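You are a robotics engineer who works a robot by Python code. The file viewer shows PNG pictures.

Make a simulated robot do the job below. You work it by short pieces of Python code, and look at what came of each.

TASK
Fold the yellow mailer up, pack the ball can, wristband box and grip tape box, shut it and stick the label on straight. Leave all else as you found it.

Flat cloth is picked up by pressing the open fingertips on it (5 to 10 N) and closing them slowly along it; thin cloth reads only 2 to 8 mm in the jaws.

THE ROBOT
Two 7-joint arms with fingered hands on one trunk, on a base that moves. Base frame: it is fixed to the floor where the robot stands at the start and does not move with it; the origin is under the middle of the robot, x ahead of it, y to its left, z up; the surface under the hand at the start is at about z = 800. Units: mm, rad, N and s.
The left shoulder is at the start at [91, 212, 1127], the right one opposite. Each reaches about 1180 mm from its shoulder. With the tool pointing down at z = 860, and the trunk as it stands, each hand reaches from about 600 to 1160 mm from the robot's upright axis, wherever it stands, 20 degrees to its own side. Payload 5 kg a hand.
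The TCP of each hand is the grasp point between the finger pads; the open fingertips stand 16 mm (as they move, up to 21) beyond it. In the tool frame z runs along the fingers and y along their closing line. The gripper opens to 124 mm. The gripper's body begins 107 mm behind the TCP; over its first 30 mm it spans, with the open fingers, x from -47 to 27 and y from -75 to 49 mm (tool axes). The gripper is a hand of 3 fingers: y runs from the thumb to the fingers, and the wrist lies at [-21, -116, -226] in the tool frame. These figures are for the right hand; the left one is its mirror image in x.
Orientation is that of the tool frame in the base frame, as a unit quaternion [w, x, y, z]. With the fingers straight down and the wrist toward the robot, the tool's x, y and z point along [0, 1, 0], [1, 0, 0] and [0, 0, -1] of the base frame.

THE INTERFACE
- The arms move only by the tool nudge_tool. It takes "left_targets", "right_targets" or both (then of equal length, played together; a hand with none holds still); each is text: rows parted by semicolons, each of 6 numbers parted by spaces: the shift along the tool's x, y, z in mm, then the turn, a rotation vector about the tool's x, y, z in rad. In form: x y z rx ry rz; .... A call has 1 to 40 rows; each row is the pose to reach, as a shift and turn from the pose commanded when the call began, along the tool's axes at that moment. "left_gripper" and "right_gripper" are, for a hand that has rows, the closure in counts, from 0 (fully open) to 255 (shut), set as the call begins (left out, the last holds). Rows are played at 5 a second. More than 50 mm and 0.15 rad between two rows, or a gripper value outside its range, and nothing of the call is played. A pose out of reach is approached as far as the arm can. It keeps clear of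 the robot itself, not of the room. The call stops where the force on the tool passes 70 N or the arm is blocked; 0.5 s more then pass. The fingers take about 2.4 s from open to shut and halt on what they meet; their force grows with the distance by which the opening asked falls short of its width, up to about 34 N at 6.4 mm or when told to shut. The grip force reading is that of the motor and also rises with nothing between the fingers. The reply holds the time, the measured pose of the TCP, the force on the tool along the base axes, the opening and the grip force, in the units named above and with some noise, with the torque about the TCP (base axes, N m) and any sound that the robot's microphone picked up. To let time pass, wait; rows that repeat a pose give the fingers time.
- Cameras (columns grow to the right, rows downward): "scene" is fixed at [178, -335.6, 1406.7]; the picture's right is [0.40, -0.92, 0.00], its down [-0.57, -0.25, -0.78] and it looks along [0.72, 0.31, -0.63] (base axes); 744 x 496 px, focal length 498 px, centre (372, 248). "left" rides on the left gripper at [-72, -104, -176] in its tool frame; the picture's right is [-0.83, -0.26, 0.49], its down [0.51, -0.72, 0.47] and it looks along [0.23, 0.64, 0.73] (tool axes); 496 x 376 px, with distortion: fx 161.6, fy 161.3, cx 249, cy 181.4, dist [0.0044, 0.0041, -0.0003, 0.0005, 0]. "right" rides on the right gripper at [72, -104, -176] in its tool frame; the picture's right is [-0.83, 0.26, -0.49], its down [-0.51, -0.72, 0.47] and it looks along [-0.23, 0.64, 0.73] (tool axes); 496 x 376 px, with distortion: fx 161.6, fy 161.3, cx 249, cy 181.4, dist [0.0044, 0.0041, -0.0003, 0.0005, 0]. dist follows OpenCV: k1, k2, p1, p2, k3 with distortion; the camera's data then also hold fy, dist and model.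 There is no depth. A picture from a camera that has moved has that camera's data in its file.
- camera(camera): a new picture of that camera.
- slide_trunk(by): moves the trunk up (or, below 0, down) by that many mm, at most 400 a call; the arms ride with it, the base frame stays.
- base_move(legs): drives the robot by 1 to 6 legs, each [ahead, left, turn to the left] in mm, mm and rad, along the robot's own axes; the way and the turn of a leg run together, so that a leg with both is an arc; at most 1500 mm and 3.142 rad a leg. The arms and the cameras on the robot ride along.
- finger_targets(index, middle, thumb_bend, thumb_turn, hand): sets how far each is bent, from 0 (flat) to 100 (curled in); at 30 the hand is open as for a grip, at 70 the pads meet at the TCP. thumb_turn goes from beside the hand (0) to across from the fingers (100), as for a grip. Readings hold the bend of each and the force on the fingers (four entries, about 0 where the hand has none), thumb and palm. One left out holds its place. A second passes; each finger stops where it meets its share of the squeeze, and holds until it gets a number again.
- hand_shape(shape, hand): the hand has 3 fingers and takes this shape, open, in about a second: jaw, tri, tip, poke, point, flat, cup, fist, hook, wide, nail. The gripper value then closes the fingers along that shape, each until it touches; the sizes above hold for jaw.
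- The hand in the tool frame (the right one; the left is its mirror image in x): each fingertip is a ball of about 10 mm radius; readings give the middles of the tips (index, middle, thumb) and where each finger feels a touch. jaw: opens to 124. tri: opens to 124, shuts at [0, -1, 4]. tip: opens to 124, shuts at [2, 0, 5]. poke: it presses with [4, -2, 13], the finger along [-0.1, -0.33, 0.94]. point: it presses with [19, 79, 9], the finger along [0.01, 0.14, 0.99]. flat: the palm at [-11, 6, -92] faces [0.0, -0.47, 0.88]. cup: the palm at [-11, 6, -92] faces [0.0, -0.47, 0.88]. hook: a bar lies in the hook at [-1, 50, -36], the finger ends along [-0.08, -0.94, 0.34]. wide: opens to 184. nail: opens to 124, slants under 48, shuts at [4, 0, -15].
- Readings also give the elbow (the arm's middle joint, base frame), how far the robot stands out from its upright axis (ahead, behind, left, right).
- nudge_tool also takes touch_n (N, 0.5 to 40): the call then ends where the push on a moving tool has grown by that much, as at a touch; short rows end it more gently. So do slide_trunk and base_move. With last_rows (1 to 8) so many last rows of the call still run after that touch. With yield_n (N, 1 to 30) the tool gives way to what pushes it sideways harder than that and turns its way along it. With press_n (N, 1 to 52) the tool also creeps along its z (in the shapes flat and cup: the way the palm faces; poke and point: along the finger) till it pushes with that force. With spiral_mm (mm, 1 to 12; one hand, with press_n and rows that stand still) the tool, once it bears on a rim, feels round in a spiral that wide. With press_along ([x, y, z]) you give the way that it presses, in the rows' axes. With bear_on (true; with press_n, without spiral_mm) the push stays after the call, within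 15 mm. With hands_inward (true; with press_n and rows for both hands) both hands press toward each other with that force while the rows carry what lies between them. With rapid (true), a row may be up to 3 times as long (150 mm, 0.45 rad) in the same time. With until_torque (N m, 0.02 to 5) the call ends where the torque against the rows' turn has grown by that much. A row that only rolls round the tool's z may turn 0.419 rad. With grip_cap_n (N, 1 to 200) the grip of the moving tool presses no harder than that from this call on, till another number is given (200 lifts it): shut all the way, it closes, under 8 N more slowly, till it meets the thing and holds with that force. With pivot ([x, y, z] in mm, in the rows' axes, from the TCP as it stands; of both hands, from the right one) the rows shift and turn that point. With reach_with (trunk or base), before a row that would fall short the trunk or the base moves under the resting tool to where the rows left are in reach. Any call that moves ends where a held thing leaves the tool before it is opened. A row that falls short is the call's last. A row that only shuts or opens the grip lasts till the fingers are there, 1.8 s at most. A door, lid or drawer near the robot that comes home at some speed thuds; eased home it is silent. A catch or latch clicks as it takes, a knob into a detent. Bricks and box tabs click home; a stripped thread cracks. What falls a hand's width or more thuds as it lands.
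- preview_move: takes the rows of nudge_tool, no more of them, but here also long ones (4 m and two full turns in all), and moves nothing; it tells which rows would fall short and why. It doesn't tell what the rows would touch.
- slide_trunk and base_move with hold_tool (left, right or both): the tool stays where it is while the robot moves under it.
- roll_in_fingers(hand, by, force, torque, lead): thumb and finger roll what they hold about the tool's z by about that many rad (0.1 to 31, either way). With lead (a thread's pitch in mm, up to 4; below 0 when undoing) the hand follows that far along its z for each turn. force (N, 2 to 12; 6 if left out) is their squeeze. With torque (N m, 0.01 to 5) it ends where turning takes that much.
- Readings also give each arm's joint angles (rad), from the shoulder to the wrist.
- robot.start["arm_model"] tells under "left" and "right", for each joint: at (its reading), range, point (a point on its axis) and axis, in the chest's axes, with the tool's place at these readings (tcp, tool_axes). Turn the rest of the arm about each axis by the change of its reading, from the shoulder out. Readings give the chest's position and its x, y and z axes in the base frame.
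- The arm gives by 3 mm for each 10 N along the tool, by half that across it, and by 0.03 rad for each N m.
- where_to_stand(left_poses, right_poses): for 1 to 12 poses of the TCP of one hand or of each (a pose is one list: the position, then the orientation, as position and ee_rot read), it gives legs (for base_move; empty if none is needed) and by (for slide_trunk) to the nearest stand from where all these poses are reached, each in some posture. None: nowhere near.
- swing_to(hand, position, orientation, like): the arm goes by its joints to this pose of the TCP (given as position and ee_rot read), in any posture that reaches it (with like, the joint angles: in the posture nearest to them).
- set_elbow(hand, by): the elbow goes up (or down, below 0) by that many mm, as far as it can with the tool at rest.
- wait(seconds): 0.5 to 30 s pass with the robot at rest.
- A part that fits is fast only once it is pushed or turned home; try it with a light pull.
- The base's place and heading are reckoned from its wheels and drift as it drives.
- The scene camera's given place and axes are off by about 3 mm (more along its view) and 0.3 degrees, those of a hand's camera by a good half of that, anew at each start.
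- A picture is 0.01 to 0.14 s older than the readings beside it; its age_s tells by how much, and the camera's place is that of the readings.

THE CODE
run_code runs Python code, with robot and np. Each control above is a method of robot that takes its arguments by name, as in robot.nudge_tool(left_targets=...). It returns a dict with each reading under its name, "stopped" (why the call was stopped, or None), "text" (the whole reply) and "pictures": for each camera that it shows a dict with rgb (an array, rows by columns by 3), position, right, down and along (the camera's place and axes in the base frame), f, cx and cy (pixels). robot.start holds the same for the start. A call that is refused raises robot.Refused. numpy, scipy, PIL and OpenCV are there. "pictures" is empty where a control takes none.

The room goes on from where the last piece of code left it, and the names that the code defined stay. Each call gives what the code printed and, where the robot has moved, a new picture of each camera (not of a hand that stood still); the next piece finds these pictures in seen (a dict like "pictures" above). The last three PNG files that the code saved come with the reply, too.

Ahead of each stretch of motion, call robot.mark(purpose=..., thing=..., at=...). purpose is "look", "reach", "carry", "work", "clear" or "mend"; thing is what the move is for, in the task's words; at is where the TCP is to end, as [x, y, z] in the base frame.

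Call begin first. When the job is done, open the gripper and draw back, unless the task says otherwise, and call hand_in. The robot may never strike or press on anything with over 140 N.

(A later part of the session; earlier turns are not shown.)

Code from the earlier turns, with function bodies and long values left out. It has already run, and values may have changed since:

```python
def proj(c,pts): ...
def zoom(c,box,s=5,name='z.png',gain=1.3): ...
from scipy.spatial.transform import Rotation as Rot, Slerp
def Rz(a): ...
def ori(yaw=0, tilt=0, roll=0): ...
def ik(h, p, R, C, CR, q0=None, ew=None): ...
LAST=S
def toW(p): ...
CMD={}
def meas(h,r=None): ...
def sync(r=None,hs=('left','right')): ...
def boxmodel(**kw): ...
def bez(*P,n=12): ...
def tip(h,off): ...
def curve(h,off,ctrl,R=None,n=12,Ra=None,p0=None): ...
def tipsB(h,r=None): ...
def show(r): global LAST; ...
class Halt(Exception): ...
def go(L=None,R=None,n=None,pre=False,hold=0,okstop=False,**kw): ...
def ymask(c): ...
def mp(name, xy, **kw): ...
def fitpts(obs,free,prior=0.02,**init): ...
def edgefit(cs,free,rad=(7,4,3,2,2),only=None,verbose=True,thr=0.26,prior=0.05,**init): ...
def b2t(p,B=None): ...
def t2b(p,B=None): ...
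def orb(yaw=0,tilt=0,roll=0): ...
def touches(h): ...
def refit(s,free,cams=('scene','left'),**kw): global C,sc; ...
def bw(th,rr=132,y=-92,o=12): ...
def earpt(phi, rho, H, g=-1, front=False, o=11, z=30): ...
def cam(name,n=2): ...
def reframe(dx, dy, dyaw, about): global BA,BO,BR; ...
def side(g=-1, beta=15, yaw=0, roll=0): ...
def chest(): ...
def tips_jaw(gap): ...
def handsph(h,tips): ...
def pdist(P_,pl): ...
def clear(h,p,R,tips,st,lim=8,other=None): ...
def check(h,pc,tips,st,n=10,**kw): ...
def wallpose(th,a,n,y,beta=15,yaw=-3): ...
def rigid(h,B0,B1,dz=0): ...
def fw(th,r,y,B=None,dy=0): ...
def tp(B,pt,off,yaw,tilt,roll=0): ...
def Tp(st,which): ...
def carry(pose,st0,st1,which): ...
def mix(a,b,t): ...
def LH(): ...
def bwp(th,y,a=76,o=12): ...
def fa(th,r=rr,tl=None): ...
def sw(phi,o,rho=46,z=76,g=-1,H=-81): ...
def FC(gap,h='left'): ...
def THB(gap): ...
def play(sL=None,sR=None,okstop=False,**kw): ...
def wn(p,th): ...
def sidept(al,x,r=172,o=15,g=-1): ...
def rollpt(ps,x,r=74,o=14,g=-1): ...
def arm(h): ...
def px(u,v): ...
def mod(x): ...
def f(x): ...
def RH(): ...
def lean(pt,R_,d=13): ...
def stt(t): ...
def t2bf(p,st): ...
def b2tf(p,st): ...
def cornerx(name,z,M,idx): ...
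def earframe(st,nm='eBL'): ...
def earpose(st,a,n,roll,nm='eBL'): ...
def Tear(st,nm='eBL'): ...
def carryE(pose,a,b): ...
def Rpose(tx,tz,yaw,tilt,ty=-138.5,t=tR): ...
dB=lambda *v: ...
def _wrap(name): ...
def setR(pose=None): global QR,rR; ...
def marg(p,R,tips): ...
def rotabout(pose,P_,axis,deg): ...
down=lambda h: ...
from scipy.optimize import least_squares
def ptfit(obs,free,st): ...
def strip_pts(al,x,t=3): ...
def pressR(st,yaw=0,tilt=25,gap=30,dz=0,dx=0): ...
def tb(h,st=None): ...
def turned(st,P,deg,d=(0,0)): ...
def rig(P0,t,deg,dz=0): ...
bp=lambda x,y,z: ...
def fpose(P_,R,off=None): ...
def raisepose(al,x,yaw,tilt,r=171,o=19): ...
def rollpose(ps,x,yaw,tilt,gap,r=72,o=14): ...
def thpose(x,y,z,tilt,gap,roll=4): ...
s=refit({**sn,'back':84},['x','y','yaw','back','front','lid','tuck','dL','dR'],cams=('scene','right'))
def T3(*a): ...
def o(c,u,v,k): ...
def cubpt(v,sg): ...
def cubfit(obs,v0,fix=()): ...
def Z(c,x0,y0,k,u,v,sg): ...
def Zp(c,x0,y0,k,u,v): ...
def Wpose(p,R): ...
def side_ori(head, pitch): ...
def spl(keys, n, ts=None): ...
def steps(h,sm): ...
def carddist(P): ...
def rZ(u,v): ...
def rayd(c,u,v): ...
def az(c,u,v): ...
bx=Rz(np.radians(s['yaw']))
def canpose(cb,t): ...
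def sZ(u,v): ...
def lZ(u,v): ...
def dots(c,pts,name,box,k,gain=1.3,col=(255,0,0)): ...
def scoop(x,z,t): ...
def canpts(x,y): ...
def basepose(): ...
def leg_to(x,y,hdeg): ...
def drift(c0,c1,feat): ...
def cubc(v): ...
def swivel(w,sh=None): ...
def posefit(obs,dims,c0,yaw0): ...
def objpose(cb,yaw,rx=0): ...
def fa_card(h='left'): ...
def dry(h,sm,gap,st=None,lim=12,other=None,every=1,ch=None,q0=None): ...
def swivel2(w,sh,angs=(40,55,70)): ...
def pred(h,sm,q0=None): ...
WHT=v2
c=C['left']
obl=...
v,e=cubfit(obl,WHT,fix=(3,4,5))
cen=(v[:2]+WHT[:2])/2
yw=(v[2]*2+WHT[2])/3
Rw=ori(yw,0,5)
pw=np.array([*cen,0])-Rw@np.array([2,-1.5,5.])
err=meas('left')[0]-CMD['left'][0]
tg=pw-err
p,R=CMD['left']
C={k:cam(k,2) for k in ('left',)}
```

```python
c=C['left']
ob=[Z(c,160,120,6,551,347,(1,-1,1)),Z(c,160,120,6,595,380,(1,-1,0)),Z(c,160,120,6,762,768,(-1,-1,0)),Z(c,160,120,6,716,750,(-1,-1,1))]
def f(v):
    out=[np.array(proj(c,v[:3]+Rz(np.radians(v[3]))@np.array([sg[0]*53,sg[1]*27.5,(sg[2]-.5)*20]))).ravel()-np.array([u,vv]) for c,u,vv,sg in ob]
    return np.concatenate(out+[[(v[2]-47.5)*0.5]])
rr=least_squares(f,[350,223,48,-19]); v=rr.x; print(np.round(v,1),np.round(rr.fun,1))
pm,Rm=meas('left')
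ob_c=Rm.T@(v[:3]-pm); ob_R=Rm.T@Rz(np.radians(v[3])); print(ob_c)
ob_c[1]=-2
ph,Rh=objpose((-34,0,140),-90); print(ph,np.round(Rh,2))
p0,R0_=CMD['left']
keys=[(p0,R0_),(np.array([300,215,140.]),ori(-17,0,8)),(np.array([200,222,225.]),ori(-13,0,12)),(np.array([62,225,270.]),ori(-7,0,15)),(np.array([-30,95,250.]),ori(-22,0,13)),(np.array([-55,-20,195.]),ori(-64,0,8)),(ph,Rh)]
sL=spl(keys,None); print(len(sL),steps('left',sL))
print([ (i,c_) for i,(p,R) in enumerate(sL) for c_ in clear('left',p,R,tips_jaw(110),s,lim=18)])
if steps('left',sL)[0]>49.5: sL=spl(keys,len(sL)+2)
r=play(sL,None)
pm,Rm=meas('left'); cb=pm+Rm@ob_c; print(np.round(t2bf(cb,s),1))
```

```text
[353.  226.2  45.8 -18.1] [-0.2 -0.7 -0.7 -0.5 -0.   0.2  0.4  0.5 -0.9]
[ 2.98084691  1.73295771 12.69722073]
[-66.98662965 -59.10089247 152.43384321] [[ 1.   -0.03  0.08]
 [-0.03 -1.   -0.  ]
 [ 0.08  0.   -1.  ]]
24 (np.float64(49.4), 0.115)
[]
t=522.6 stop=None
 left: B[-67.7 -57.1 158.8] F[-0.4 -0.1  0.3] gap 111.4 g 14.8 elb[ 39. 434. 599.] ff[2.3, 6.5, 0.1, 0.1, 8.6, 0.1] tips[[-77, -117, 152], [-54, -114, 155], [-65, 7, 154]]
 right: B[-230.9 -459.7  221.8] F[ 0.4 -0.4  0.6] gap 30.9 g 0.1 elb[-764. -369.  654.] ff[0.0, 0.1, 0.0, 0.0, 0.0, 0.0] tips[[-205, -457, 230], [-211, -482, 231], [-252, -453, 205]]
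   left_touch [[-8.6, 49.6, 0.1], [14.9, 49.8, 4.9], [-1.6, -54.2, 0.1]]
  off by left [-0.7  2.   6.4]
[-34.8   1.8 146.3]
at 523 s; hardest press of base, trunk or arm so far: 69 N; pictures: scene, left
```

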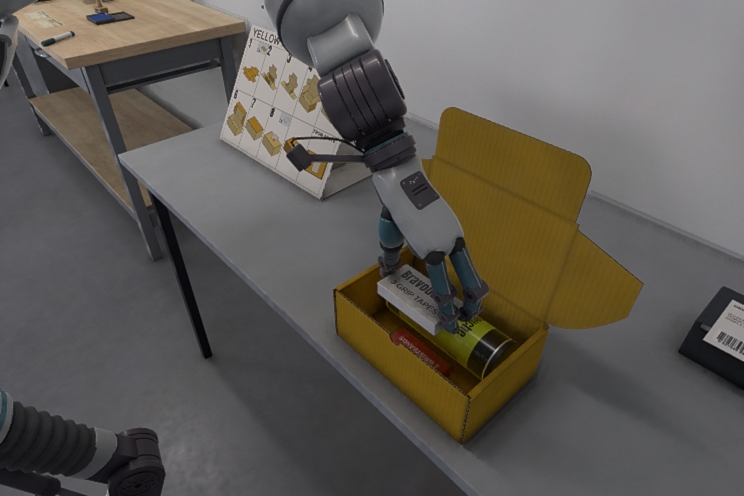

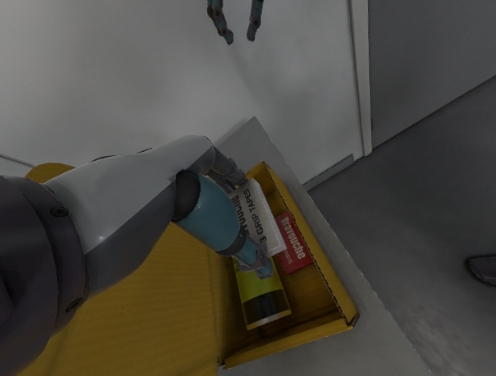

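```python
r=play(spl([CMD['left'],objpose((-33,0,46),-90)],4),None,okstop=True)
if abs(r['left_force'][2])<2.5:
    r=play(spl([CMD['left'],objpose((-33,0,27),-90)],4),None,okstop=True,touch_n=2.5)
pm,Rm=meas('left'); print(np.round(t2bf(pm+Rm@ob_c,s),1))
```

```text
t=523.9 stop=None
 left: B[-68.8 -57.   65.7] F[-0.  -0.2 -0.9] gap 111.3 g 14.3 elb[ 56. 427. 507.] ff[2.1, 6.0, 0.1, 0.0, 7.9, 0.0] tips[[-78, -116, 59], [-55, -114, 62], [-67, 7, 61]]
 right: B[-229.7 -459.   222.4] F[ 0.1 -0.9 -0.1] gap 30.9 g 0.0 elb[-769. -368.  651.] ff[0.0, 0.1, 0.0, 0.0, 0.0, 0.0] tips[[-204, -457, 230], [-210, -481, 231], [-250, -453, 205]]
   left_touch [[-8.5, 49.5, 0.0], [14.9, 49.9, 5.1], [-0.3, -53.5, 0.1]]
  off by left [-2.9  2.1  7.3]
t=525.2 stop=None
 left: B[-68.  -57.9  46.8] F[ 0.7  1.1 -0.2] gap 111.3 g 14.1 elb[ 56. 430. 489.] ff[2.2, 6.2, 0.1, 0.0, 8.3, 0.1] tips[[-77, -117, 40], [-54, -115, 43], [-66, 6, 42]]
 right: B[-230.2 -459.   222.3] F[ 0.1 -0.6  0.4] gap 30.9 g 0.0 elb[-769. -368.  651.] ff[0.0, 0.1, 0.1, 0.0, 0.0, 0.0] tips[[-205, -457, 230], [-210, -482, 231], [-251, -453, 205]]
   left_touch [[-9.2, 50.0, -0.3], [14.3, 50.1, 5.4], [-0.7, -54.1, 0.3]]
  off by left [-2.   1.2  7.4]
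[-35.1   1.1  34.3]
at 525 s; hardest press of base, trunk or arm so far: 69 N; pictures: scene, left
```

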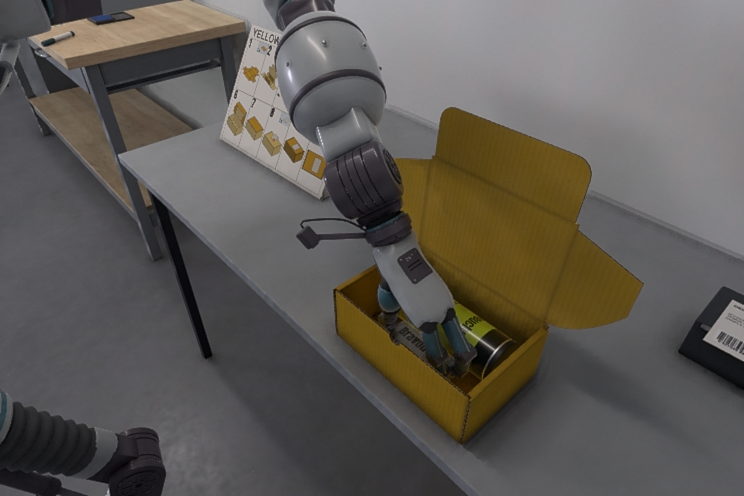

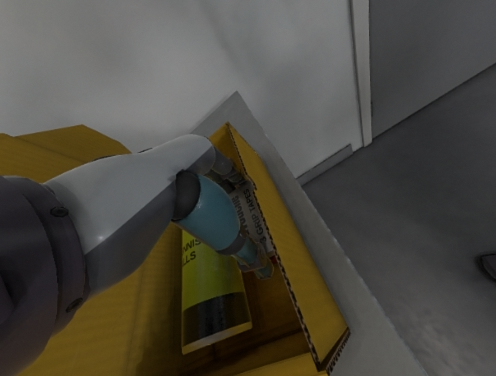

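```python
sync(LAST); p,R=CMD['left']
r=play(spl([CMD['left'],(p+[2,0,-8],R)],3),None,okstop=True,touch_n=2.5)
pm,Rm=meas('left'); print(np.round(t2bf(pm+Rm@ob_c,s),1))
```

```text
t=526.2 stop=stopped in row 3 (left hand): the force on the tool changed by as much as was asked; the commanded pose now lies on the row's line, as far along as the tool got
 left: B[-67.9 -58.4  44.9] F[-0.5  0.9  0.5] gap 111.3 g 14.4 elb[ 56. 430. 489.] ff[2.4, 6.3, 0.1, 0.0, 8.4, 0.1] tips[[-77, -117, 38], [-54, -116, 41], [-66, 6, 40]]
 right: B[-230.2 -458.9  222.2] F[ 0.1  0.2 -0.4] gap 30.9 g 0.1 elb[-769. -368.  651.] ff[0.1, 0.1, 0.0, 0.0, 0.0, 0.0] tips[[-204, -457, 230], [-210, -481, 231], [-251, -452, 205]]
   left_touch [[-9.5, 49.4, -1.0], [15.4, 50.6, 5.1], [0.3, -54.1, -0.1]]
   stopped in row 3 (left hand) the force on the tool changed by as much as was asked; the commanded pose now lies on the row's line, as far along as the tool got
  off by left [-1.9 -0.5  6.1]
[-35.    0.6  32.4]
at 526 s; hardest press of base, trunk or arm so far: 69 N; pictures: scene
```

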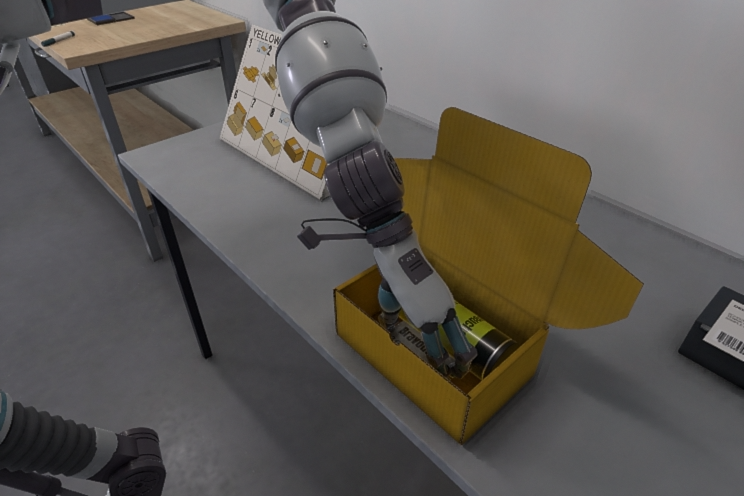

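```python
Cc,CRc=chest(); x0,y0,h0=basepose(); print(x0,y0,h0,Cc)
def chest_at(x,y,hd):
    Rr=Rz(np.radians(hd-h0)); return np.array([x,y,0])+Rr@(Cc-np.array([x0,y0,0])),Rr@CRc
def hingept(phi): return np.array([89.5-7.5*np.clip((phi+6)/45,0,1),0,101.])
def lidfr(phi):
    f=np.radians(phi); return hingept(phi),np.array([-np.sin(f),0,np.cos(f)]),np.array([-np.cos(f),0,-np.sin(f)])
YC=116.5
def flappose(h,phi,th,lam=0,beta=15,gam=0,u=115,w=45,off=(0,0,5)):
    sg=1 if h=='left' else -1; H,eu,en=lidfr(phi); ey=np.array([0,sg,0.]); t=np.radians(th)
    ew=ey*np.cos(t)+en*np.sin(t); ni=-ey*np.sin(t)+en*np.cos(t)
    b=np.radians(beta); z=-eu*np.cos(b)-ew*np.sin(b); ex=np.cross(ni,z)
    R=np.column_stack([ex,ni,z])
    R=R@Rot.from_euler('z',-sg*lam,degrees=True).as_matrix()@Rot.from_euler('x',gam,degrees=True).as_matrix()
    P_=H+ey*YC+eu*u+ew*w
    return bp(*P_)-bx@R@np.array(off,float),bx@R
print(np.round(flappose('left',-6,0,40,0)[1],2),np.round(flappose('right',-6,0,40,0)[1],2))
qL0=np.array([2.1,0.4,-2.1,1.6,0.8,-0.5,0.8])
print(LAST['left_joint angles'],LAST['right_joint angles'])
print(robot.start['arm_model']['right']['range'])
```

```text
-552.4054934479727 244.65967633015205 -17.96969372162859 [-504.35073527  227.99383653  484.6       ]
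[[ 0.63 -0.77 -0.1 ]
 [-0.77 -0.64  0.  ]
 [-0.07  0.08 -0.99]] [[-0.65 -0.76 -0.1 ]
 [-0.76  0.65  0.  ]
 [ 0.07  0.08 -0.99]]
[2.056, 0.382, -2.126, 2.011, 0.819, -0.531, 0.764] [0.922, 2.063, -1.19, 2.238, -0.963, -0.417, 2.66]
[[-1.15192, 2.96706], [-0.40143, 2.56563], [-2.56563, 2.56563], [0.03491, 2.51327], [-2.86234, 2.86234], [-2.00713, 2.00713], [-3.00197, 3.00197]]
at 526 s; hardest press of base, trunk or arm so far: 69 N; pictures: none, as the robot has not moved
```

```python
RNG=np.array(robot.start['arm_model']['left']['range'])
def sols(h,p,R,ch,n=14,seed=0):
    rg=np.random.default_rng(seed); out=[]
    for i in range(n):
        q0=RNG[:,0]+(RNG[:,1]-RNG[:,0])*(0.1+0.8*rg.random(7))
        q,e,JJ=ik(h,p,R,ch[0],ch[1],q0)
        if e<0.5: out.append((float(np.minimum(q-RNG[:,0],RNG[:,1]-q).min().round(2)),np.round(q,1).tolist(),np.round(JJ[3]).tolist()))
    out.sort(reverse=True); return out
ch=chest_at(-650,234,0)
for h in ('left','right'):
    for nm_,a_ in [('start',(-6,0,40,20)),('fold',(-2,98,0,20)),('low',(52,96,0,20))]:
        p,R=flappose(h,*a_); o_=sols(h,p,R,ch,10)
        print(h,nm_,np.round(p),np.round(p+R@np.array([21 if h=='left' else -21,-116,-226])))
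        for x in o_[:4]: print('    ',x)
```

```text
left start [ 74. 105. 220.] [197. 236. 401.]
     (0.67, [2.1, 0.3, -1.9, 1.2, -0.4, 1.3, 1.2], [-111.0, 538.0, 499.0])
     (0.16, [1.5, 0.1, -0.7, 1.2, 1.7, -1.8, -1.5], [-155.0, 462.0, 256.0])
     (0.09, [1.4, 0.0, -0.6, 1.2, 1.6, -1.9, -1.5], [-162.0, 440.0, 242.0])
     (0.0, [2.3, 0.1, -2.5, 1.2, -2.9, -1.3, -2.3], [-122.0, 454.0, 616.0])
left fold [ 19.  52. 222.] [-46. 160. 444.]
     (0.53, [1.3, 0.2, -0.9, 1.9, 0.9, -1.5, -0.3], [-186.0, 509.0, 212.0])
     (0.24, [1.3, 0.1, -0.8, 1.9, -2.3, 1.5, 2.8], [-201.0, 485.0, 186.0])
     (0.19, [2.6, 0.1, -2.4, 1.9, 1.3, -0.2, 0.5], [-177.0, 467.0, 734.0])
     (0.02, [2.2, 0.4, -1.9, 1.9, -1.9, 0.7, -3.0], [-128.0, 579.0, 560.0])
left low [-69.  54. 138.] [-284.  166.  219.]
     (0.31, [0.6, 0.2, -1.0, 2.2, -0.3, -0.9, -0.7], [-457.0, 521.0, 19.0])
     (0.16, [0.2, -0.2, -0.6, 2.2, 0.0, -0.8, -1.7], [-653.0, 309.0, 22.0])
     (0.05, [0.1, -0.4, -0.5, 2.2, 0.1, -0.8, -1.9], [-678.0, 263.0, 43.0])
right start [  72. -222.  220.] [ 192. -355.  401.]
     (0.1, [2.2, 0.8, -2.4, 0.9, -0.3, 1.9, 0.6], [-226.0, -296.0, 535.0])
     (0.07, [-1.0, 2.3, 1.0, 0.9, -0.5, 1.9, 0.7], [-235.0, -310.0, 508.0])
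     (0.0, [2.0, 0.9, -1.7, 0.9, 2.5, -2.0, -2.4], [-245.0, -321.0, 463.0])
     (0.0, [2.0, 0.9, -1.7, 0.9, 2.5, -2.0, -2.4], [-245.0, -321.0, 463.0])
right fold [  17. -168.  222.] [ -50. -274.  444.]
     (0.66, [2.1, 1.4, -1.8, 1.9, -1.1, 0.9, 1.9], [-457.0, -442.0, 485.0])
     (0.66, [-0.5, 1.8, 0.7, 1.9, -0.9, 0.8, 1.8], [-448.0, -434.0, 549.0])
     (0.65, [0.9, 1.1, -0.2, 1.9, -1.5, 1.4, 2.0], [-447.0, -403.0, 297.0])
     (0.6, [0.9, 1.1, -0.2, 1.9, 1.6, -1.4, -1.1], [-443.0, -393.0, 279.0])
right low [ -71. -169.  138.] [-288. -276.  219.]
     (0.34, [1.5, 1.7, -1.8, 2.2, 1.2, 0.4, -1.3], [-597.0, -458.0, 477.0])
     (0.34, [0.0, 0.5, 0.5, 2.2, 1.6, -0.8, -2.2], [-710.0, -236.0, 93.0])
     (0.34, [0.0, 0.5, 0.5, 2.2, -1.5, 0.8, 1.0], [-711.0, -238.0, 95.0])
     (0.34, [-0.1, 0.7, 0.4, 2.2, -1.4, 0.6, 0.9], [-725.0, -309.0, 160.0])
at 526 s; hardest press of base, trunk or arm so far: 69 N; pictures: none, as the robot has not moved
```

```python
def flappose(h,phi,th,lam=0,beta=15,gam=22,u=115,w=45,off=(0,0,5)):
    sg=1 if h=='left' else -1; H,eu,en=lidfr(phi); ey=np.array([0,sg,0.]); t=np.radians(th)
    ew=ey*np.cos(t)+en*np.sin(t); ni=-ey*np.sin(t)+en*np.cos(t)
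    b=np.radians(beta); z=-eu*np.cos(b)-ew*np.sin(b); y=-ni; ex=np.cross(y,z)
    R=np.column_stack([ex,y,z])
    R=R@Rot.from_euler('z',-sg*lam,degrees=True).as_matrix()@Rot.from_euler('x',gam,degrees=True).as_matrix()
    P_=H+ey*YC+eu*u+ew*w
    return bp(*P_)-bx@R@np.array(off,float),bx@R
def WR(h,p,R): return p+R@np.array([21 if h=='left' else -21,-116,-226])
for h in ('left','right'):
    for a_ in [(-6,0),(-2,98),(52,96)]:
        p,R=flappose(h,*a_); print(h,a_,np.round(t2bf(p,s)),np.round(t2bf(WR(h,p,R),s)))
def follow(h,sm,ch,q0,every=3):
    q=np.array(q0,float)
    for i,(p,R) in enumerate(sm):
        q,e,JJ=ik(h,p,R,ch[0],ch[1],q)
        if i%every==0 or i==len(sm)-1 or e>0.5: print('  ',i,'e%.1f'%e,np.round(q,2),np.round(JJ[3]))
    return q
for h,st_ in (('left',(np.array([-96,95,170.]),ori(-72,0,5))),('right',(np.array([-143,-342,221.]),ori(0,31,0)))):
    p,R=flappose(h,-6,0)
    sm=spl([st_,(p+[0,0,50],R),(p,R)],12)+[flappose(h,-6,t) for t in np.linspace(0,98,9)[1:]]+[flappose(h,f,98) for f in np.linspace(-6,52,7)[1:]]
    print(h); follow(h,sm,ch,LAST[h+'_joint angles'])
```

```text
left (-6, 0) [104. 163. 220.] [106. 248. 460.]
left (-2, 98) [ 47. 112. 222.] [-26.  77. 464.]
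left (52, 96) [-41. 114. 138.] [-280.   82.  220.]
right (-6, 0) [ 104. -163.  220.] [ 106. -248.  460.]
right (-2, 98) [  47. -112.  222.] [-26. -77. 464.]
right (52, 96) [ -41. -114.  138.] [-280.  -82.  220.]
left
   0 e0.0 [ 2.27  0.42 -2.    2.05  1.24 -0.65  0.66] [-145.  612.  588.]
   3 e0.0 [ 2.3   0.4  -1.94  1.85  1.54 -0.77  0.71] [-146.  602.  605.]
   6 e0.0 [ 2.31  0.36 -1.93  1.67  1.71 -0.89  0.87] [-141.  583.  608.]
   9 e0.0 [ 2.31  0.33 -1.95  1.56  1.82 -0.99  1.11] [-137.  567.  610.]
   12 e0.0 [ 2.32  0.3  -2.04  1.63  1.74 -0.95  1.51] [-134.  556.  612.]
   15 e0.0 [ 2.44  0.18 -2.14  1.74  1.69 -1.05  2.34] [-145.  502.  669.]
   18 e0.0 [ 2.52 -0.02 -2.2   1.65  1.91 -1.18  2.94] [-158.  406.  700.]
   20 e12.0 [ 2.86 -0.4  -2.55  1.73  2.4  -0.77  3.  ] [-281.  240.  789.]
   21 e61.6 [ 2.92 -0.4  -2.56  1.81  2.38 -0.66  3.  ] [-298.  240.  805.]
   22 e112.8 [ 2.96 -0.4  -2.57  1.86  2.37 -0.59  3.  ] [-312.  240.  817.]
   23 e165.2 [ 2.97 -0.4  -2.57  1.88  2.34 -0.55  3.  ] [-315.  240.  819.]
   24 e218.3 [ 2.97 -0.4  -2.57  1.89  2.31 -0.53  3.  ] [-315.  240.  819.]
   25 e271.4 [ 2.97 -0.4  -2.57  1.89  2.28 -0.51  3.  ] [-315.  240.  819.]
right
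   0 e0.0 [ 0.71  2.1  -0.95  2.24 -0.74 -0.36  2.6 ] [-624. -405.  692.]
   3 e0.0 [ 0.18  2.31 -0.39  2.06 -0.42 -0.08  2.72] [-474. -340.  773.]
   6 e0.0 [-0.07  2.44 -0.15  1.79 -0.29  0.33  2.84] [-378. -289.  781.]
   9 e0.0 [-0.27  2.52 -0.02  1.51 -0.21  0.75  2.87] [-307. -259.  753.]
   12 e1.1 [-0.32  2.57 -0.1   1.56 -0.12  0.64  3.  ] [-285. -242.  748.]
   13 e31.0 [-0.27  2.57 -0.19  1.65  0.04  0.52  3.  ] [-301. -244.  761.]
   14 e57.0 [-0.22  2.57 -0.25  1.76  0.21  0.37  3.  ] [-316. -246.  774.]
   15 e77.3 [-0.18  2.57 -0.29  1.89  0.39  0.18  3.  ] [-330. -247.  785.]
   18 e0.0 [-0.17  2.54  0.03  1.95  1.84 -0.7   2.25] [-334. -250.  786.]
   21 e0.0 [-0.16  2.09  0.21  2.25  1.03 -1.02  3.  ] [-418. -390.  662.]
   23 e11.4 [-1.15  1.6   1.18  2.41  0.42 -1.21  3.  ] [-532. -456.  463.]
   24 e0.0 [ 0.01  1.18 -0.    2.43  0.07 -1.22  2.83] [-619. -421.  294.]
   25 e0.0 [-0.09  1.04 -0.    2.39 -0.24 -1.07  2.91] [-667. -392.  248.]
at 526 s; hardest press of base, trunk or arm so far: 69 N; pictures: none, as the robot has not moved
```

```python
def flappose(h,phi,th,lam=0,beta=15,gam=0,u=115,w=45,off=(0,0,5),nat=False):
    sg=1 if h=='left' else -1; H,eu,en=lidfr(phi); ey=np.array([0,sg,0.]); t=np.radians(th)
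    ew=ey*np.cos(t)+en*np.sin(t); ni=-ey*np.sin(t)+en*np.cos(t)
    b=np.radians(beta); z=-eu*np.cos(b)-ew*np.sin(b); y=-ni if nat else ni; ex=np.cross(y,z)
    R=np.column_stack([ex,y,z])
    R=R@Rot.from_euler('z',-sg*lam,degrees=True).as_matrix()@Rot.from_euler('x',gam,degrees=True).as_matrix()
    P_=H+ey*YC+eu*u+ew*w
    return bp(*P_)-bx@R@np.array(off,float),bx@R
def track(h,sm,ch,q0):
    q=np.array(q0,float); em=0; mg=9; jump=0; ey=[]
    for i,(p,R) in enumerate(sm):
        qn,e,JJ=ik(h,p,R,ch[0],ch[1],q); jump=max(jump,np.abs(qn-q).max()) if i else 0; q=qn
        em=max(em,e); mg=min(mg,np.minimum(q-RNG[:,0],RNG[:,1]-q).min()); ey.append(JJ[3][1])
    return round(em,1),round(mg,2),round(jump,2),int(min(ey)),np.round(q,1).tolist()
ch=chest_at(-690,234,0)
QL=[LAST['left_joint angles'],[1.3,0.5,-1.1,1.9,1.2,-1.3,0.3]]; QR=[LAST['right_joint angles'],[0.7,0.857,-0.855,2.2,-0.36,-1.189,1.211]]
for h,st_,QQ in (('left',(np.array([-136,95,170.]),ori(-72,0,5)),QL),('right',(np.array([-183,-342,221.]),ori(0,31,0)),QR)):
  for nat,lam,gam in [(False,45,0),(False,45,20),(False,60,15),(True,0,0),(True,0,20)]:
    p,R=flappose(h,-6,0,lam,15,gam,nat=nat)
    sm=spl([st_,(p+[0,0,50],R),(p,R)],14)+[flappose(h,-6,t,lam*max(0,1-t/70),15,gam,nat=nat) for t in np.linspace(0,98,11)[1:]]+[flappose(h,f,98,0,15,gam,nat=nat) for f in np.linspace(-6,52,8)[1:]]
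    for k,q0 in enumerate(QQ): print(h,'nat' if nat else 'out',lam,gam,'hi' if k==0 else 'lo',track(h,sm,ch,q0))
```

```text
left out 45 0 hi (np.float64(0.0), np.float64(0.36), np.float64(0.35), 507, [1.7, 0.4, -1.9, 2.1, -0.3, -1.2, 0.5])
left out 45 0 lo (np.float64(0.0), np.float64(0.25), np.float64(0.24), 471, [1.2, 0.4, -1.4, 2.1, -0.3, -1.0, -0.1])
left out 45 20 hi (np.float64(0.0), np.float64(0.35), np.float64(0.31), 398, [2.1, -0.0, -2.2, 2.1, 0.2, -1.6, 0.9])
left out 45 20 lo (np.float64(0.0), np.float64(0.32), np.float64(0.21), 471, [1.6, 0.2, -1.7, 2.1, -0.1, -1.6, 0.3])
left out 60 15 hi (np.float64(0.0), np.float64(0.4), np.float64(0.29), 446, [2.0, 0.1, -2.2, 2.1, 0.1, -1.5, 0.8])
left out 60 15 lo (np.float64(0.0), np.float64(0.39), np.float64(0.22), 489, [1.5, 0.3, -1.7, 2.1, -0.2, -1.5, 0.2])
left nat 0 0 hi (np.float64(279.3), np.float64(0.0), np.float64(0.33), 236, [2.8, -0.4, -2.6, 1.6, 2.2, -0.9, 3.0])
left nat 0 0 lo (np.float64(279.3), np.float64(0.0), np.float64(0.47), 236, [2.8, -0.4, -2.6, 1.6, 2.2, -0.9, 3.0])
left nat 0 20 hi (np.float64(264.8), np.float64(0.0), np.float64(0.38), 239, [2.9, -0.4, -2.6, 1.8, 2.2, -0.6, 3.0])
left nat 0 20 lo (np.float64(57.0), np.float64(0.0), np.float64(0.9), 339, [0.8, -0.0, -1.1, 1.9, -0.9, -1.8, 2.7])
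right out 45 0 hi (np.float64(0.0), np.float64(0.0), np.float64(1.77), -457, [2.4, 1.7, -2.6, 2.1, 1.0, 0.2, -1.0])
right out 45 0 lo (np.float64(27.5), np.float64(0.0), np.float64(0.72), -457, [2.5, 1.8, -2.6, 2.2, 2.9, -0.1, -2.9])
right out 45 20 hi (np.float64(48.2), np.float64(0.0), np.float64(0.62), -458, [2.6, 1.7, -2.6, 2.3, -2.9, 0.3, 2.9])
right out 45 20 lo (np.float64(0.0), np.float64(0.0), np.float64(0.57), -456, [0.9, 1.6, -1.1, 2.3, -0.5, -0.5, 0.5])
right out 60 15 hi (np.float64(39.2), np.float64(0.0), np.float64(1.03), -458, [2.5, 1.7, -2.6, 2.3, -2.9, 0.2, 2.9])
right out 60 15 lo (np.float64(0.0), np.float64(0.0), np.float64(0.72), -457, [1.0, 1.6, -1.1, 2.3, -0.7, -0.4, 0.7])
right nat 0 0 hi (np.float64(127.8), np.float64(0.0), np.float64(1.37), -448, [-1.2, 1.7, 1.1, 2.4, 0.2, -1.5, 3.0])
right nat 0 0 lo (np.float64(0.0), np.float64(0.0), np.float64(0.42), -412, [0.6, 1.1, -0.7, 2.3, -0.3, -1.7, 3.0])
right nat 0 20 hi (np.float64(84.5), np.float64(0.0), np.float64(1.48), -455, [0.1, 1.0, -0.1, 2.3, -0.2, -1.1, 2.8])
right nat 0 20 lo (np.float64(0.0), np.float64(0.0), np.float64(0.36), -443, [0.1, 1.1, -0.2, 2.3, -0.2, -1.2, 3.0])
at 526 s; hardest press of base, trunk or arm so far: 69 N; pictures: none, as the robot has not moved
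```

```python
def mkfk(h):
    m=robot.start['arm_model'][h]; at=np.array(m['at']); P0=np.array(m['point'],float); A0_=np.array(m['axis'],float); A0_/=np.linalg.norm(A0_,axis=1)[:,None]
    T0=np.array(m['tcp'],float); R0m=Rot.from_matrix(np.array(m['tool_axes'],float).T).as_matrix()
    def rod(a,t):
        K=np.array([[0,-a[2],a[1]],[a[2],0,-a[0]],[-a[1],a[0],0]]); return np.eye(3)+np.sin(t)*K+(1-np.cos(t))*K@K
    def f(q):
        R=np.eye(3); t=np.zeros(3); Ps=[];As=[]
        for i in range(7):
            Ps.append(R@P0[i]+t); As.append(R@A0_[i]); Ri=rod(A0_[i],q[i]-at[i]); t=t+R@(P0[i]-Ri@P0[i]); R=R@Ri
        return R@T0+t,R@R0m,np.array(Ps),np.array(As)
    return f
FK={h:mkfk(h) for h in ('left','right')}
pp,RR_,_,_=FK['right'](LAST['right_joint angles']); Cc,CRc=chest(); print(np.round(Cc+CRc@pp,1),np.round(meas('right')[0],1),np.round(CRc@RR_-meas('right')[1],3).max())
MID=RNG.mean(1); HALF=(RNG[:,1]-RNG[:,0])/2
def ik2(h,p,R,ch,q,it=12,ns=0.04):
    q=np.array(q,float); pc=ch[1].T@(p-ch[0]); Rc=ch[1].T@R
    for k in range(it):
        t,Rt,Ps,As=FK[h](q); e=np.concatenate([(pc-t)/300,Rot.from_matrix(Rc@Rt.T).as_rotvec()])
        Jm=np.vstack([np.cross(As,t-Ps).T/300,As.T]); Jp=Jm.T@np.linalg.inv(Jm@Jm.T+1e-4*np.eye(6))
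        x=(q-MID)/HALF; g=-x**7; N=np.eye(7)-Jp@Jm; dn=N@g
        dn=dn/max(np.linalg.norm(dn),0.3)*ns if k<it-4 else 0
        q=np.clip(q+np.clip(Jp@e,-0.3,0.3)+dn,RNG[:,0],RNG[:,1])
    t,Rt,Ps,As=FK[h](q)
    return q,np.linalg.norm(pc-t)+300*Rot.from_matrix(Rc@Rt.T).magnitude(),ch[0]+Ps@ch[1].T
def track2(h,sm,ch,q0,verbose=False):
    q=np.array(q0,float); em=0; mg=(9,0,0); jump=0; ey=[]
    for i,(p,R) in enumerate(sm):
        qn,e,JJ=ik2(h,p,R,ch,q,it=30 if i==0 else 10); jump=max(jump,np.abs(qn-q).max()) if i else 0; q=qn
        m_=np.minimum(q-RNG[:,0],RNG[:,1]-q); em=max(em,e); mg=min(mg,(round(float(m_.min()),2),int(m_.argmin())+1,i)); ey.append(JJ[3][1])
        if verbose: print(i,round(e,1),np.round(q,2),np.round(JJ[3]))
    return round(float(em),1),mg,round(float(jump),2),int(min(ey)),np.round(q,1).tolist()
def lidseq(h,st_,nat,lam,beta,gam,gam2=None):
    gam2=gam if gam2 is None else gam2
    p,R=flappose(h,-6,0,lam,beta,gam,nat=nat)
    return spl([st_,(p+[0,0,50],R),(p,R)],14)+[flappose(h,-6,t,lam*max(0,1-t/70),beta,gam+(gam2-gam)*t/98,nat=nat) for t in np.linspace(0,98,11)[1:]]+[flappose(h,f,98,0,beta,gam2,nat=nat) for f in np.linspace(-6,52,8)[1:]]
for sx in (-620,-680):
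  ch=chest_at(sx,234,0); st_=(np.array([sx+507,-342,221.]),ori(0,31,0))
  for nat,lam,beta,gam,g2 in [(False,45,10,20,10),(False,60,10,20,10),(False,60,0,25,15),(True,0,10,0,10),(True,0,10,0,20),(True,0,20,0,0)]:
    for k,q0 in enumerate(QR): print(sx,'nat' if nat else 'out',lam,beta,gam,g2,'hi' if k==0 else 'lo',track2('right',lidseq('right',st_,nat,lam,beta,gam,g2),ch,q0))
```

```text
[-230.3 -459.1  222.6] [-230.2 -458.9  222.2] 0.001
-620 out 45 10 20 10 hi (0.0, (0.04, 3, 30), 0.51, -458, [2.4, 1.9, -2.5, 2.3, -2.8, 0.2, 2.7])
-620 out 45 10 20 10 lo (0.0, (0.05, 3, 30), 0.54, -458, [2.4, 1.9, -2.5, 2.3, -2.8, 0.2, 2.7])
-620 out 60 10 20 10 hi (0.0, (0.05, 3, 30), 0.55, -458, [2.4, 1.9, -2.5, 2.3, -2.8, 0.2, 2.7])
-620 out 60 10 20 10 lo (0.0, (0.05, 3, 30), 0.56, -458, [2.4, 1.9, -2.5, 2.3, -2.8, 0.2, 2.7])
-620 out 60 0 25 15 hi (6.6, (0.0, 7, 30), 0.8, -457, [1.6, 1.7, -1.7, 2.4, -2.8, 0.3, 3.0])
-620 out 60 0 25 15 lo (6.6, (0.0, 7, 30), 0.8, -457, [1.6, 1.7, -1.7, 2.4, -2.8, 0.3, 3.0])
-620 nat 0 10 0 10 hi (173.1, (0.0, 1, 29), 0.43, -448, [-1.2, 1.7, 0.9, 2.5, -0.1, -1.6, 3.0])
-620 nat 0 10 0 10 lo (173.1, (0.0, 1, 29), 0.44, -448, [-1.2, 1.7, 0.9, 2.5, -0.1, -1.6, 3.0])
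-620 nat 0 10 0 20 hi (390.5, (0.0, 2, 10), 0.87, -457, [-0.2, 1.2, 0.0, 2.5, -0.2, -1.2, 3.0])
-620 nat 0 10 0 20 lo (390.5, (0.0, 2, 10), 0.87, -457, [-0.2, 1.2, 0.0, 2.5, -0.2, -1.2, 3.0])
-620 nat 0 20 0 0 hi (291.7, (0.0, 1, 27), 0.27, -427, [-1.2, 1.9, 1.0, 2.5, -0.2, -2.0, 3.0])
-620 nat 0 20 0 0 lo (291.7, (0.0, 1, 27), 0.27, -427, [-1.2, 1.9, 1.0, 2.5, -0.2, -2.0, 3.0])
-680 out 45 10 20 10 hi (137.0, (0.0, 3, 30), 0.92, -458, [2.7, 1.8, -2.6, 2.2, -2.9, 0.2, 2.9])
-680 out 45 10 20 10 lo (137.0, (0.0, 3, 30), 0.92, -458, [2.7, 1.8, -2.6, 2.2, -2.9, 0.2, 2.9])
-680 out 60 10 20 10 hi (136.6, (0.0, 3, 30), 0.99, -458, [2.7, 1.8, -2.6, 2.2, -2.9, 0.2, 2.9])
-680 out 60 10 20 10 lo (136.6, (0.0, 3, 30), 0.99, -458, [2.7, 1.8, -2.6, 2.2, -2.9, 0.2, 2.9])
-680 out 60 0 25 15 hi (0.0, (0.2, 2, 12), 0.36, -455, [-0.0, 1.2, 0.2, 2.3, -2.2, 0.6, 2.2])
-680 out 60 0 25 15 lo (0.0, (0.17, 2, 12), 0.36, -455, [-0.0, 1.2, 0.2, 2.3, -2.2, 0.6, 2.2])
-680 nat 0 10 0 10 hi (587.2, (0.0, 1, 29), 1.03, -437, [-1.2, 1.8, 1.0, 2.4, -0.0, -1.5, 3.0])
-680 nat 0 10 0 10 lo (587.2, (0.0, 1, 29), 1.03, -437, [-1.2, 1.8, 1.0, 2.4, -0.0, -1.5, 3.0])
-680 nat 0 10 0 20 hi (417.5, (0.0, 1, 30), 0.92, -450, [-1.2, 1.7, 1.0, 2.4, -0.1, -1.3, 3.0])
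-680 nat 0 10 0 20 lo (417.5, (0.0, 1, 30), 0.92, -450, [-1.2, 1.7, 1.0, 2.4, -0.1, -1.3, 3.0])
-680 nat 0 20 0 0 hi (292.0, (0.0, 1, 27), 0.29, -425, [-1.2, 2.0, 1.1, 2.4, -0.1, -1.9, 3.0])
-680 nat 0 20 0 0 lo (292.0, (0.0, 1, 27), 0.29, -423, [-1.2, 2.0, 1.1, 2.4, -0.1, -1.9, 3.0])
at 526 s; hardest press of base, trunk or arm so far: 69 N; pictures: none, as the robot has not moved
```

```python
def ik3(h,p,R,ch,q,ang,it=40):
    # IK with swivel angle (0 up, +90 outward, 180 down)
    sg=1 if h=='left' else -1
    q=np.array(q,float); pc=ch[1].T@(p-ch[0]); Rc=ch[1].T@R; upc=ch[1].T@np.array([0,0,1.])
    def sw(Ps):
        u=Ps[5]-Ps[1]; u/=np.linalg.norm(u); a=upc-u*(upc@u); a/=np.linalg.norm(a); b=sg*np.cross(a,u); e=Ps[3]-Ps[1]; return np.arctan2(e@b,e@a)
    for k in range(it):
        t,Rt,Ps,As=FK[h](q); e=np.concatenate([(pc-t)/300,Rot.from_matrix(Rc@Rt.T).as_rotvec(),[(np.radians(ang)-sw(Ps)+np.pi)%(2*np.pi)-np.pi]])
        if np.abs(e).max()<1e-3: break
        Jm=np.vstack([np.cross(As,t-Ps).T/300,As.T]); g=np.zeros(7)
        for j in range(4):
            dq=q.copy(); dq[j]+=1e-4; g[j]=((sw(FK[h](dq)[2])-sw(Ps)+np.pi)%(2*np.pi)-np.pi)/1e-4
        Jm=np.vstack([Jm,g]); q=q+np.clip(Jm.T@np.linalg.solve(Jm@Jm.T+1e-4*np.eye(7),e),-0.4,0.4)
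    return q,np.abs(e).max()
def wrap(a): return (a+np.pi)%(2*np.pi)-np.pi
def table(h,poses,ch,angs=(30,60,90,120,150)):
    for nm_,(p,R) in poses:
        row=[]
        for a in angs:
            q,e=ik3(h,p,R,ch,[1.2,1.0,-1.2,1.7,0,-0.8,1.0],a)
            if q[5]>0: q[4]+=np.pi; q[5]*=-1; q[6]+=np.pi
            row.append('(%4.1f %4.1f %4.1f)'%(wrap(q[4]),q[5],wrap(q[6])) if e<5e-3 else '      --        ')
        print('%-10s'%nm_,' '.join(row))
ch=chest_at(-650,234,0)
for nat,lam,beta,gam in [(False,55,10,15),(True,0,10,15)]:
    print('nat' if nat else 'out')
    table('right',[('rest',(np.array([-143,-342,221.]),ori(0,31,0)))]+[('%d/%d'%(f,t),flappose('right',f,t,lam*max(0,1-t/70),beta,gam,nat=nat)) for f,t in [(-6,0),(-6,35),(-6,70),(-6,98),(15,98),(35,98),(52,98)]],ch)
```

```text
out
rest       (-1.1 -0.7  3.0) (-0.7 -0.3  2.3)       --         ( 1.1 -0.7 -0.0) ( 1.1 -1.2 -0.3)
-6/0       ( 3.0 -1.4 -2.4) ( 2.5 -1.5 -2.1) ( 2.1 -1.7 -1.9) ( 1.7 -2.0 -1.8) ( 1.3 -2.3 -1.8)
-6/35      ( 3.0 -1.2 -2.3) ( 2.5 -1.3 -2.0)       --         ( 1.7 -1.9 -1.6) ( 1.3 -2.3 -1.6)
-6/70      ( 3.0 -1.0 -2.1) ( 2.4 -1.1 -1.7) ( 2.0 -1.5 -1.5) ( 1.6 -1.8 -1.4) ( 1.3 -2.2 -1.5)
-6/98      ( 2.9 -0.7 -1.6) ( 2.2 -0.9 -1.1) ( 1.8 -1.3 -0.9) ( 1.5 -1.7 -0.9) ( 1.1 -2.1 -1.0)
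15/98      (-2.9 -0.2 -2.3) ( 1.8 -0.5 -0.9) ( 1.5 -0.9 -0.9) ( 1.3 -1.4 -1.0) ( 1.1 -1.8 -1.1)
35/98            --               --         ( 1.1 -0.6 -0.8) ( 1.1 -1.0 -1.1) ( 1.0 -1.5 -1.4)
52/98      (-1.0 -0.8  1.4) (-0.7 -0.4  0.9) ( 0.4 -0.3 -0.5) ( 1.0 -0.7 -1.3) ( 1.0 -1.1 -1.7)
nat
rest       (-1.1 -0.7  3.0) (-0.7 -0.3  2.3)       --         ( 1.1 -0.7 -0.0) ( 1.1 -1.2 -0.3)
-6/0       ( 2.7 -0.6 -0.1) ( 2.0 -0.9  0.3) ( 1.6 -1.2  0.4) ( 1.3 -1.6  0.4) ( 0.9 -2.0  0.2)
-6/35      ( 2.1 -0.5  1.1) ( 1.6 -0.9  1.3) ( 1.3 -1.3  1.2) ( 1.0 -1.7  1.0) ( 0.6 -2.1  0.7)
-6/70      ( 1.8 -0.7  2.0) ( 1.5 -1.2  2.0) ( 1.2 -1.6  1.9) ( 0.9 -2.0  1.7) ( 0.4 -2.3  1.3)
-6/98      ( 1.9 -1.0  2.5) ( 1.6 -1.4  2.5) ( 1.3 -1.8  2.5) ( 0.9 -2.2  2.2) ( 0.2 -2.5  1.7)
15/98      ( 1.2 -0.8 -3.1) ( 1.1 -1.2  3.0) ( 0.9 -1.6  2.7) ( 0.6 -2.0  2.4) ( 0.2 -2.2  1.8)
35/98      ( 0.4 -1.1 -2.4) ( 0.5 -1.3 -2.9) ( 0.4 -1.5  2.9) ( 0.3 -1.7  2.5) ( 0.1 -1.7  1.9)
52/98      (-0.0 -1.5 -2.1) (-0.1 -1.4 -2.7) (-0.1 -1.4  3.1) (-0.2 -1.3  2.6) (-0.1 -1.2  2.1)
at 526 s; hardest press of base, trunk or arm so far: 69 N; pictures: none, as the robot has not moved
```

```python
def flappose(h,phi,th,lam=0,beta=15,gam=0,u=115,w=45,n=0,off=(0,0,5)):
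    sg=1 if h=='left' else -1; H,eu,en=lidfr(phi); ey=np.array([0,sg,0.]); t=np.radians(th)
    ew=ey*np.cos(t)+en*np.sin(t); ni=-ey*np.sin(t)+en*np.cos(t)
    b=np.radians(beta); z=-eu*np.cos(b)-ew*np.sin(b); y=ni; ex=np.cross(y,z)
    R=np.column_stack([ex,y,z])@Rot.from_euler('x',gam,degrees=True).as_matrix()@Rot.from_euler('z',-sg*lam,degrees=True).as_matrix()
    P_=H+ey*YC+eu*u+ew*w+ni*n
    return bp(*P_)-bx@R@np.array(off,float),bx@R
def inflap(h,phi,th,P):
    sg=1 if h=='left' else -1; H,eu,en=lidfr(phi); ey=np.array([0,sg,0.]); t=np.radians(th)
    ew=ey*np.cos(t)+en*np.sin(t); ni=-ey*np.sin(t)+en*np.cos(t); d=t2bf(P,s)-H-ey*YC
    return np.round([d@eu,d@ew,d@ni]).astype(int).tolist()
print(s)
for lam,gp,w,n in [(45,50,42,4),(55,64,36,6),(60,76,32,7)]:
    p,R=flappose('right',-6,0,lam,18,18,u=112,w=w,n=n)
    print(lam,[inflap('right',-6,0,p+R@t) for t in tips_jaw(gp)],clear('right',p,R,tips_jaw(gp),s,lim=14),np.round(WR('right',p,R)))
ch=chest_at(-670,234,0)
table('right',[('%d'%l,flappose('right',-6,0,l,18,18)) for l in (45,55)]+[('%d/%d'%(f,t),flappose('right',f,t,0,15,12)) for f,t in [(-6,98),(25,98),(52,98)]],ch)
table('left',[('%d'%l,flappose('left',-6,0,l,18,18)) for l in (45,55)]+[('%d/%d'%(f,t),flappose('left',f,t,0,15,12)) for f,t in [(-6,98),(25,98),(52,98)]],ch)
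```

```text
{'x': -29, 'y': -57.5, 'z': 0, 'yaw': -0.5, 'pitch': 0, 'roll': 0, 'front': 90, 'back': 84, 'lid': 0, 'tuck': 0, 'eFL': 90, 'eFR': 90, 'eBL': 90, 'eBR': 90, 'sL': 90, 'sR': 90, 'iL': 180, 'iR': 180, 'dL': 0, 'dR': 0}
45 [[104, 20, 32], [115, 5, 15], [109, 67, -20]] ['lid:midT 6', 'dR:midT 6'] [ 109. -358.  426.]
55 [[107, 3, 34], [118, -8, 15], [106, 70, -18]] ['lid:midT 5', 'dR:th 0'] [  93. -366.  419.]
60 [[110, -8, 35], [120, -17, 15], [104, 73, -17]] ['lid:midT 6', 'dR:th -2'] [  85. -368.  415.]
45         (-3.1 -1.5 -2.8) ( 2.8 -1.5 -2.5) ( 2.3 -1.7 -2.3) ( 1.9 -1.9 -2.1) ( 1.5 -2.2 -2.1)
55         (-3.0 -1.4 -2.7) ( 2.8 -1.5 -2.4) ( 2.4 -1.6 -2.1) ( 2.0 -1.9 -2.0) ( 1.6 -2.1 -1.9)
-6/98      ( 3.0 -0.6 -1.8) ( 2.3 -0.8 -1.2) ( 1.8 -1.2 -1.0) ( 1.5 -1.6 -1.0) ( 1.1 -2.0 -1.1)
25/98      (-1.2 -0.3  2.1) ( 1.2 -0.2 -0.5) ( 1.3 -0.7 -0.9) ( 1.2 -1.1 -1.1) ( 1.0 -1.6 -1.3)
52/98      (-1.1 -0.9  1.4) (-1.0 -0.5  1.1) ( 0.2 -0.2 -0.4) ( 1.1 -0.6 -1.5) ( 1.1 -1.0 -1.8)
45         (-2.8 -0.9 -2.4) ( 2.8 -0.9 -2.0)       --         ( 1.8 -1.4 -1.5) ( 1.4 -1.7 -1.5)
55         (-2.7 -0.8 -2.4) ( 2.9 -0.7 -1.9)       --         ( 1.8 -1.3 -1.3) ( 1.4 -1.6 -1.3)
-6/98      ( 2.5 -0.4 -0.5) ( 1.8 -0.7 -0.1) ( 1.4 -1.1 -0.1) ( 1.1 -1.5 -0.2) ( 0.8 -1.8 -0.4)
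25/98      ( 0.6 -0.7  1.3) ( 0.7 -1.0  0.8) ( 0.6 -1.2  0.3) ( 0.4 -1.5 -0.1) ( 0.2 -1.6 -0.5)
52/98      ( 0.3 -1.4  1.4) ( 0.1 -1.5  0.9) (-0.1 -1.5  0.5) (-0.3 -1.4 -0.0) (-0.4 -1.2 -0.5)
at 526 s; hardest press of base, trunk or arm so far: 69 N; pictures: none, as the robot has not moved
```

```python
p,R=CMD['left']
robot.mark(purpose='clear',thing='grip tape box',at=toW(p+[0,0,150]).tolist())
sL=[(p,R)]*2+spl([(p,R),(p+[0,0,12],R),(p+[0,0,150],R)],5,ts=[0,1,5]); print(steps('left',sL))
r=play(sL,None,left_gripper=80)
C={k:cam(k,2) for k in ('scene','left','right')}
CL5=C['left']; CR5=C['right']
zoom(C['scene'],(320,200,570,450),s=5,name='z1.png',gain=1.5)
lg=leg_to(-670,234,0); print(lg)
```

```text
(np.float64(48.0), 0.0)
t=530.0 stop=None
 left: B[-67.2 -56.  194.9] F[-0.4  0.4  1.1] gap 124.9 g 0.1 elb[ 34. 445. 630.] ff[0.0, 0.0, 0.0, 0.0, 0.0, 0.1] tips[[-77, -129, 192], [-53, -130, 192], [-66, 18, 192]]
 right: B[-230.2 -459.2  222. ] F[-0.1  0.1  0.1] gap 30.9 g 0.0 elb[-767. -369.  656.] ff[0.1, 0.1, 0.0, 0.0, 0.1, 0.1] tips[[-204, -457, 230], [-210, -482, 231], [-251, -453, 205]]
[-114.9, -29.0, 0.3136]
at 530 s; hardest press of base, trunk or arm so far: 69 N; pictures: scene, left, z1.png
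```

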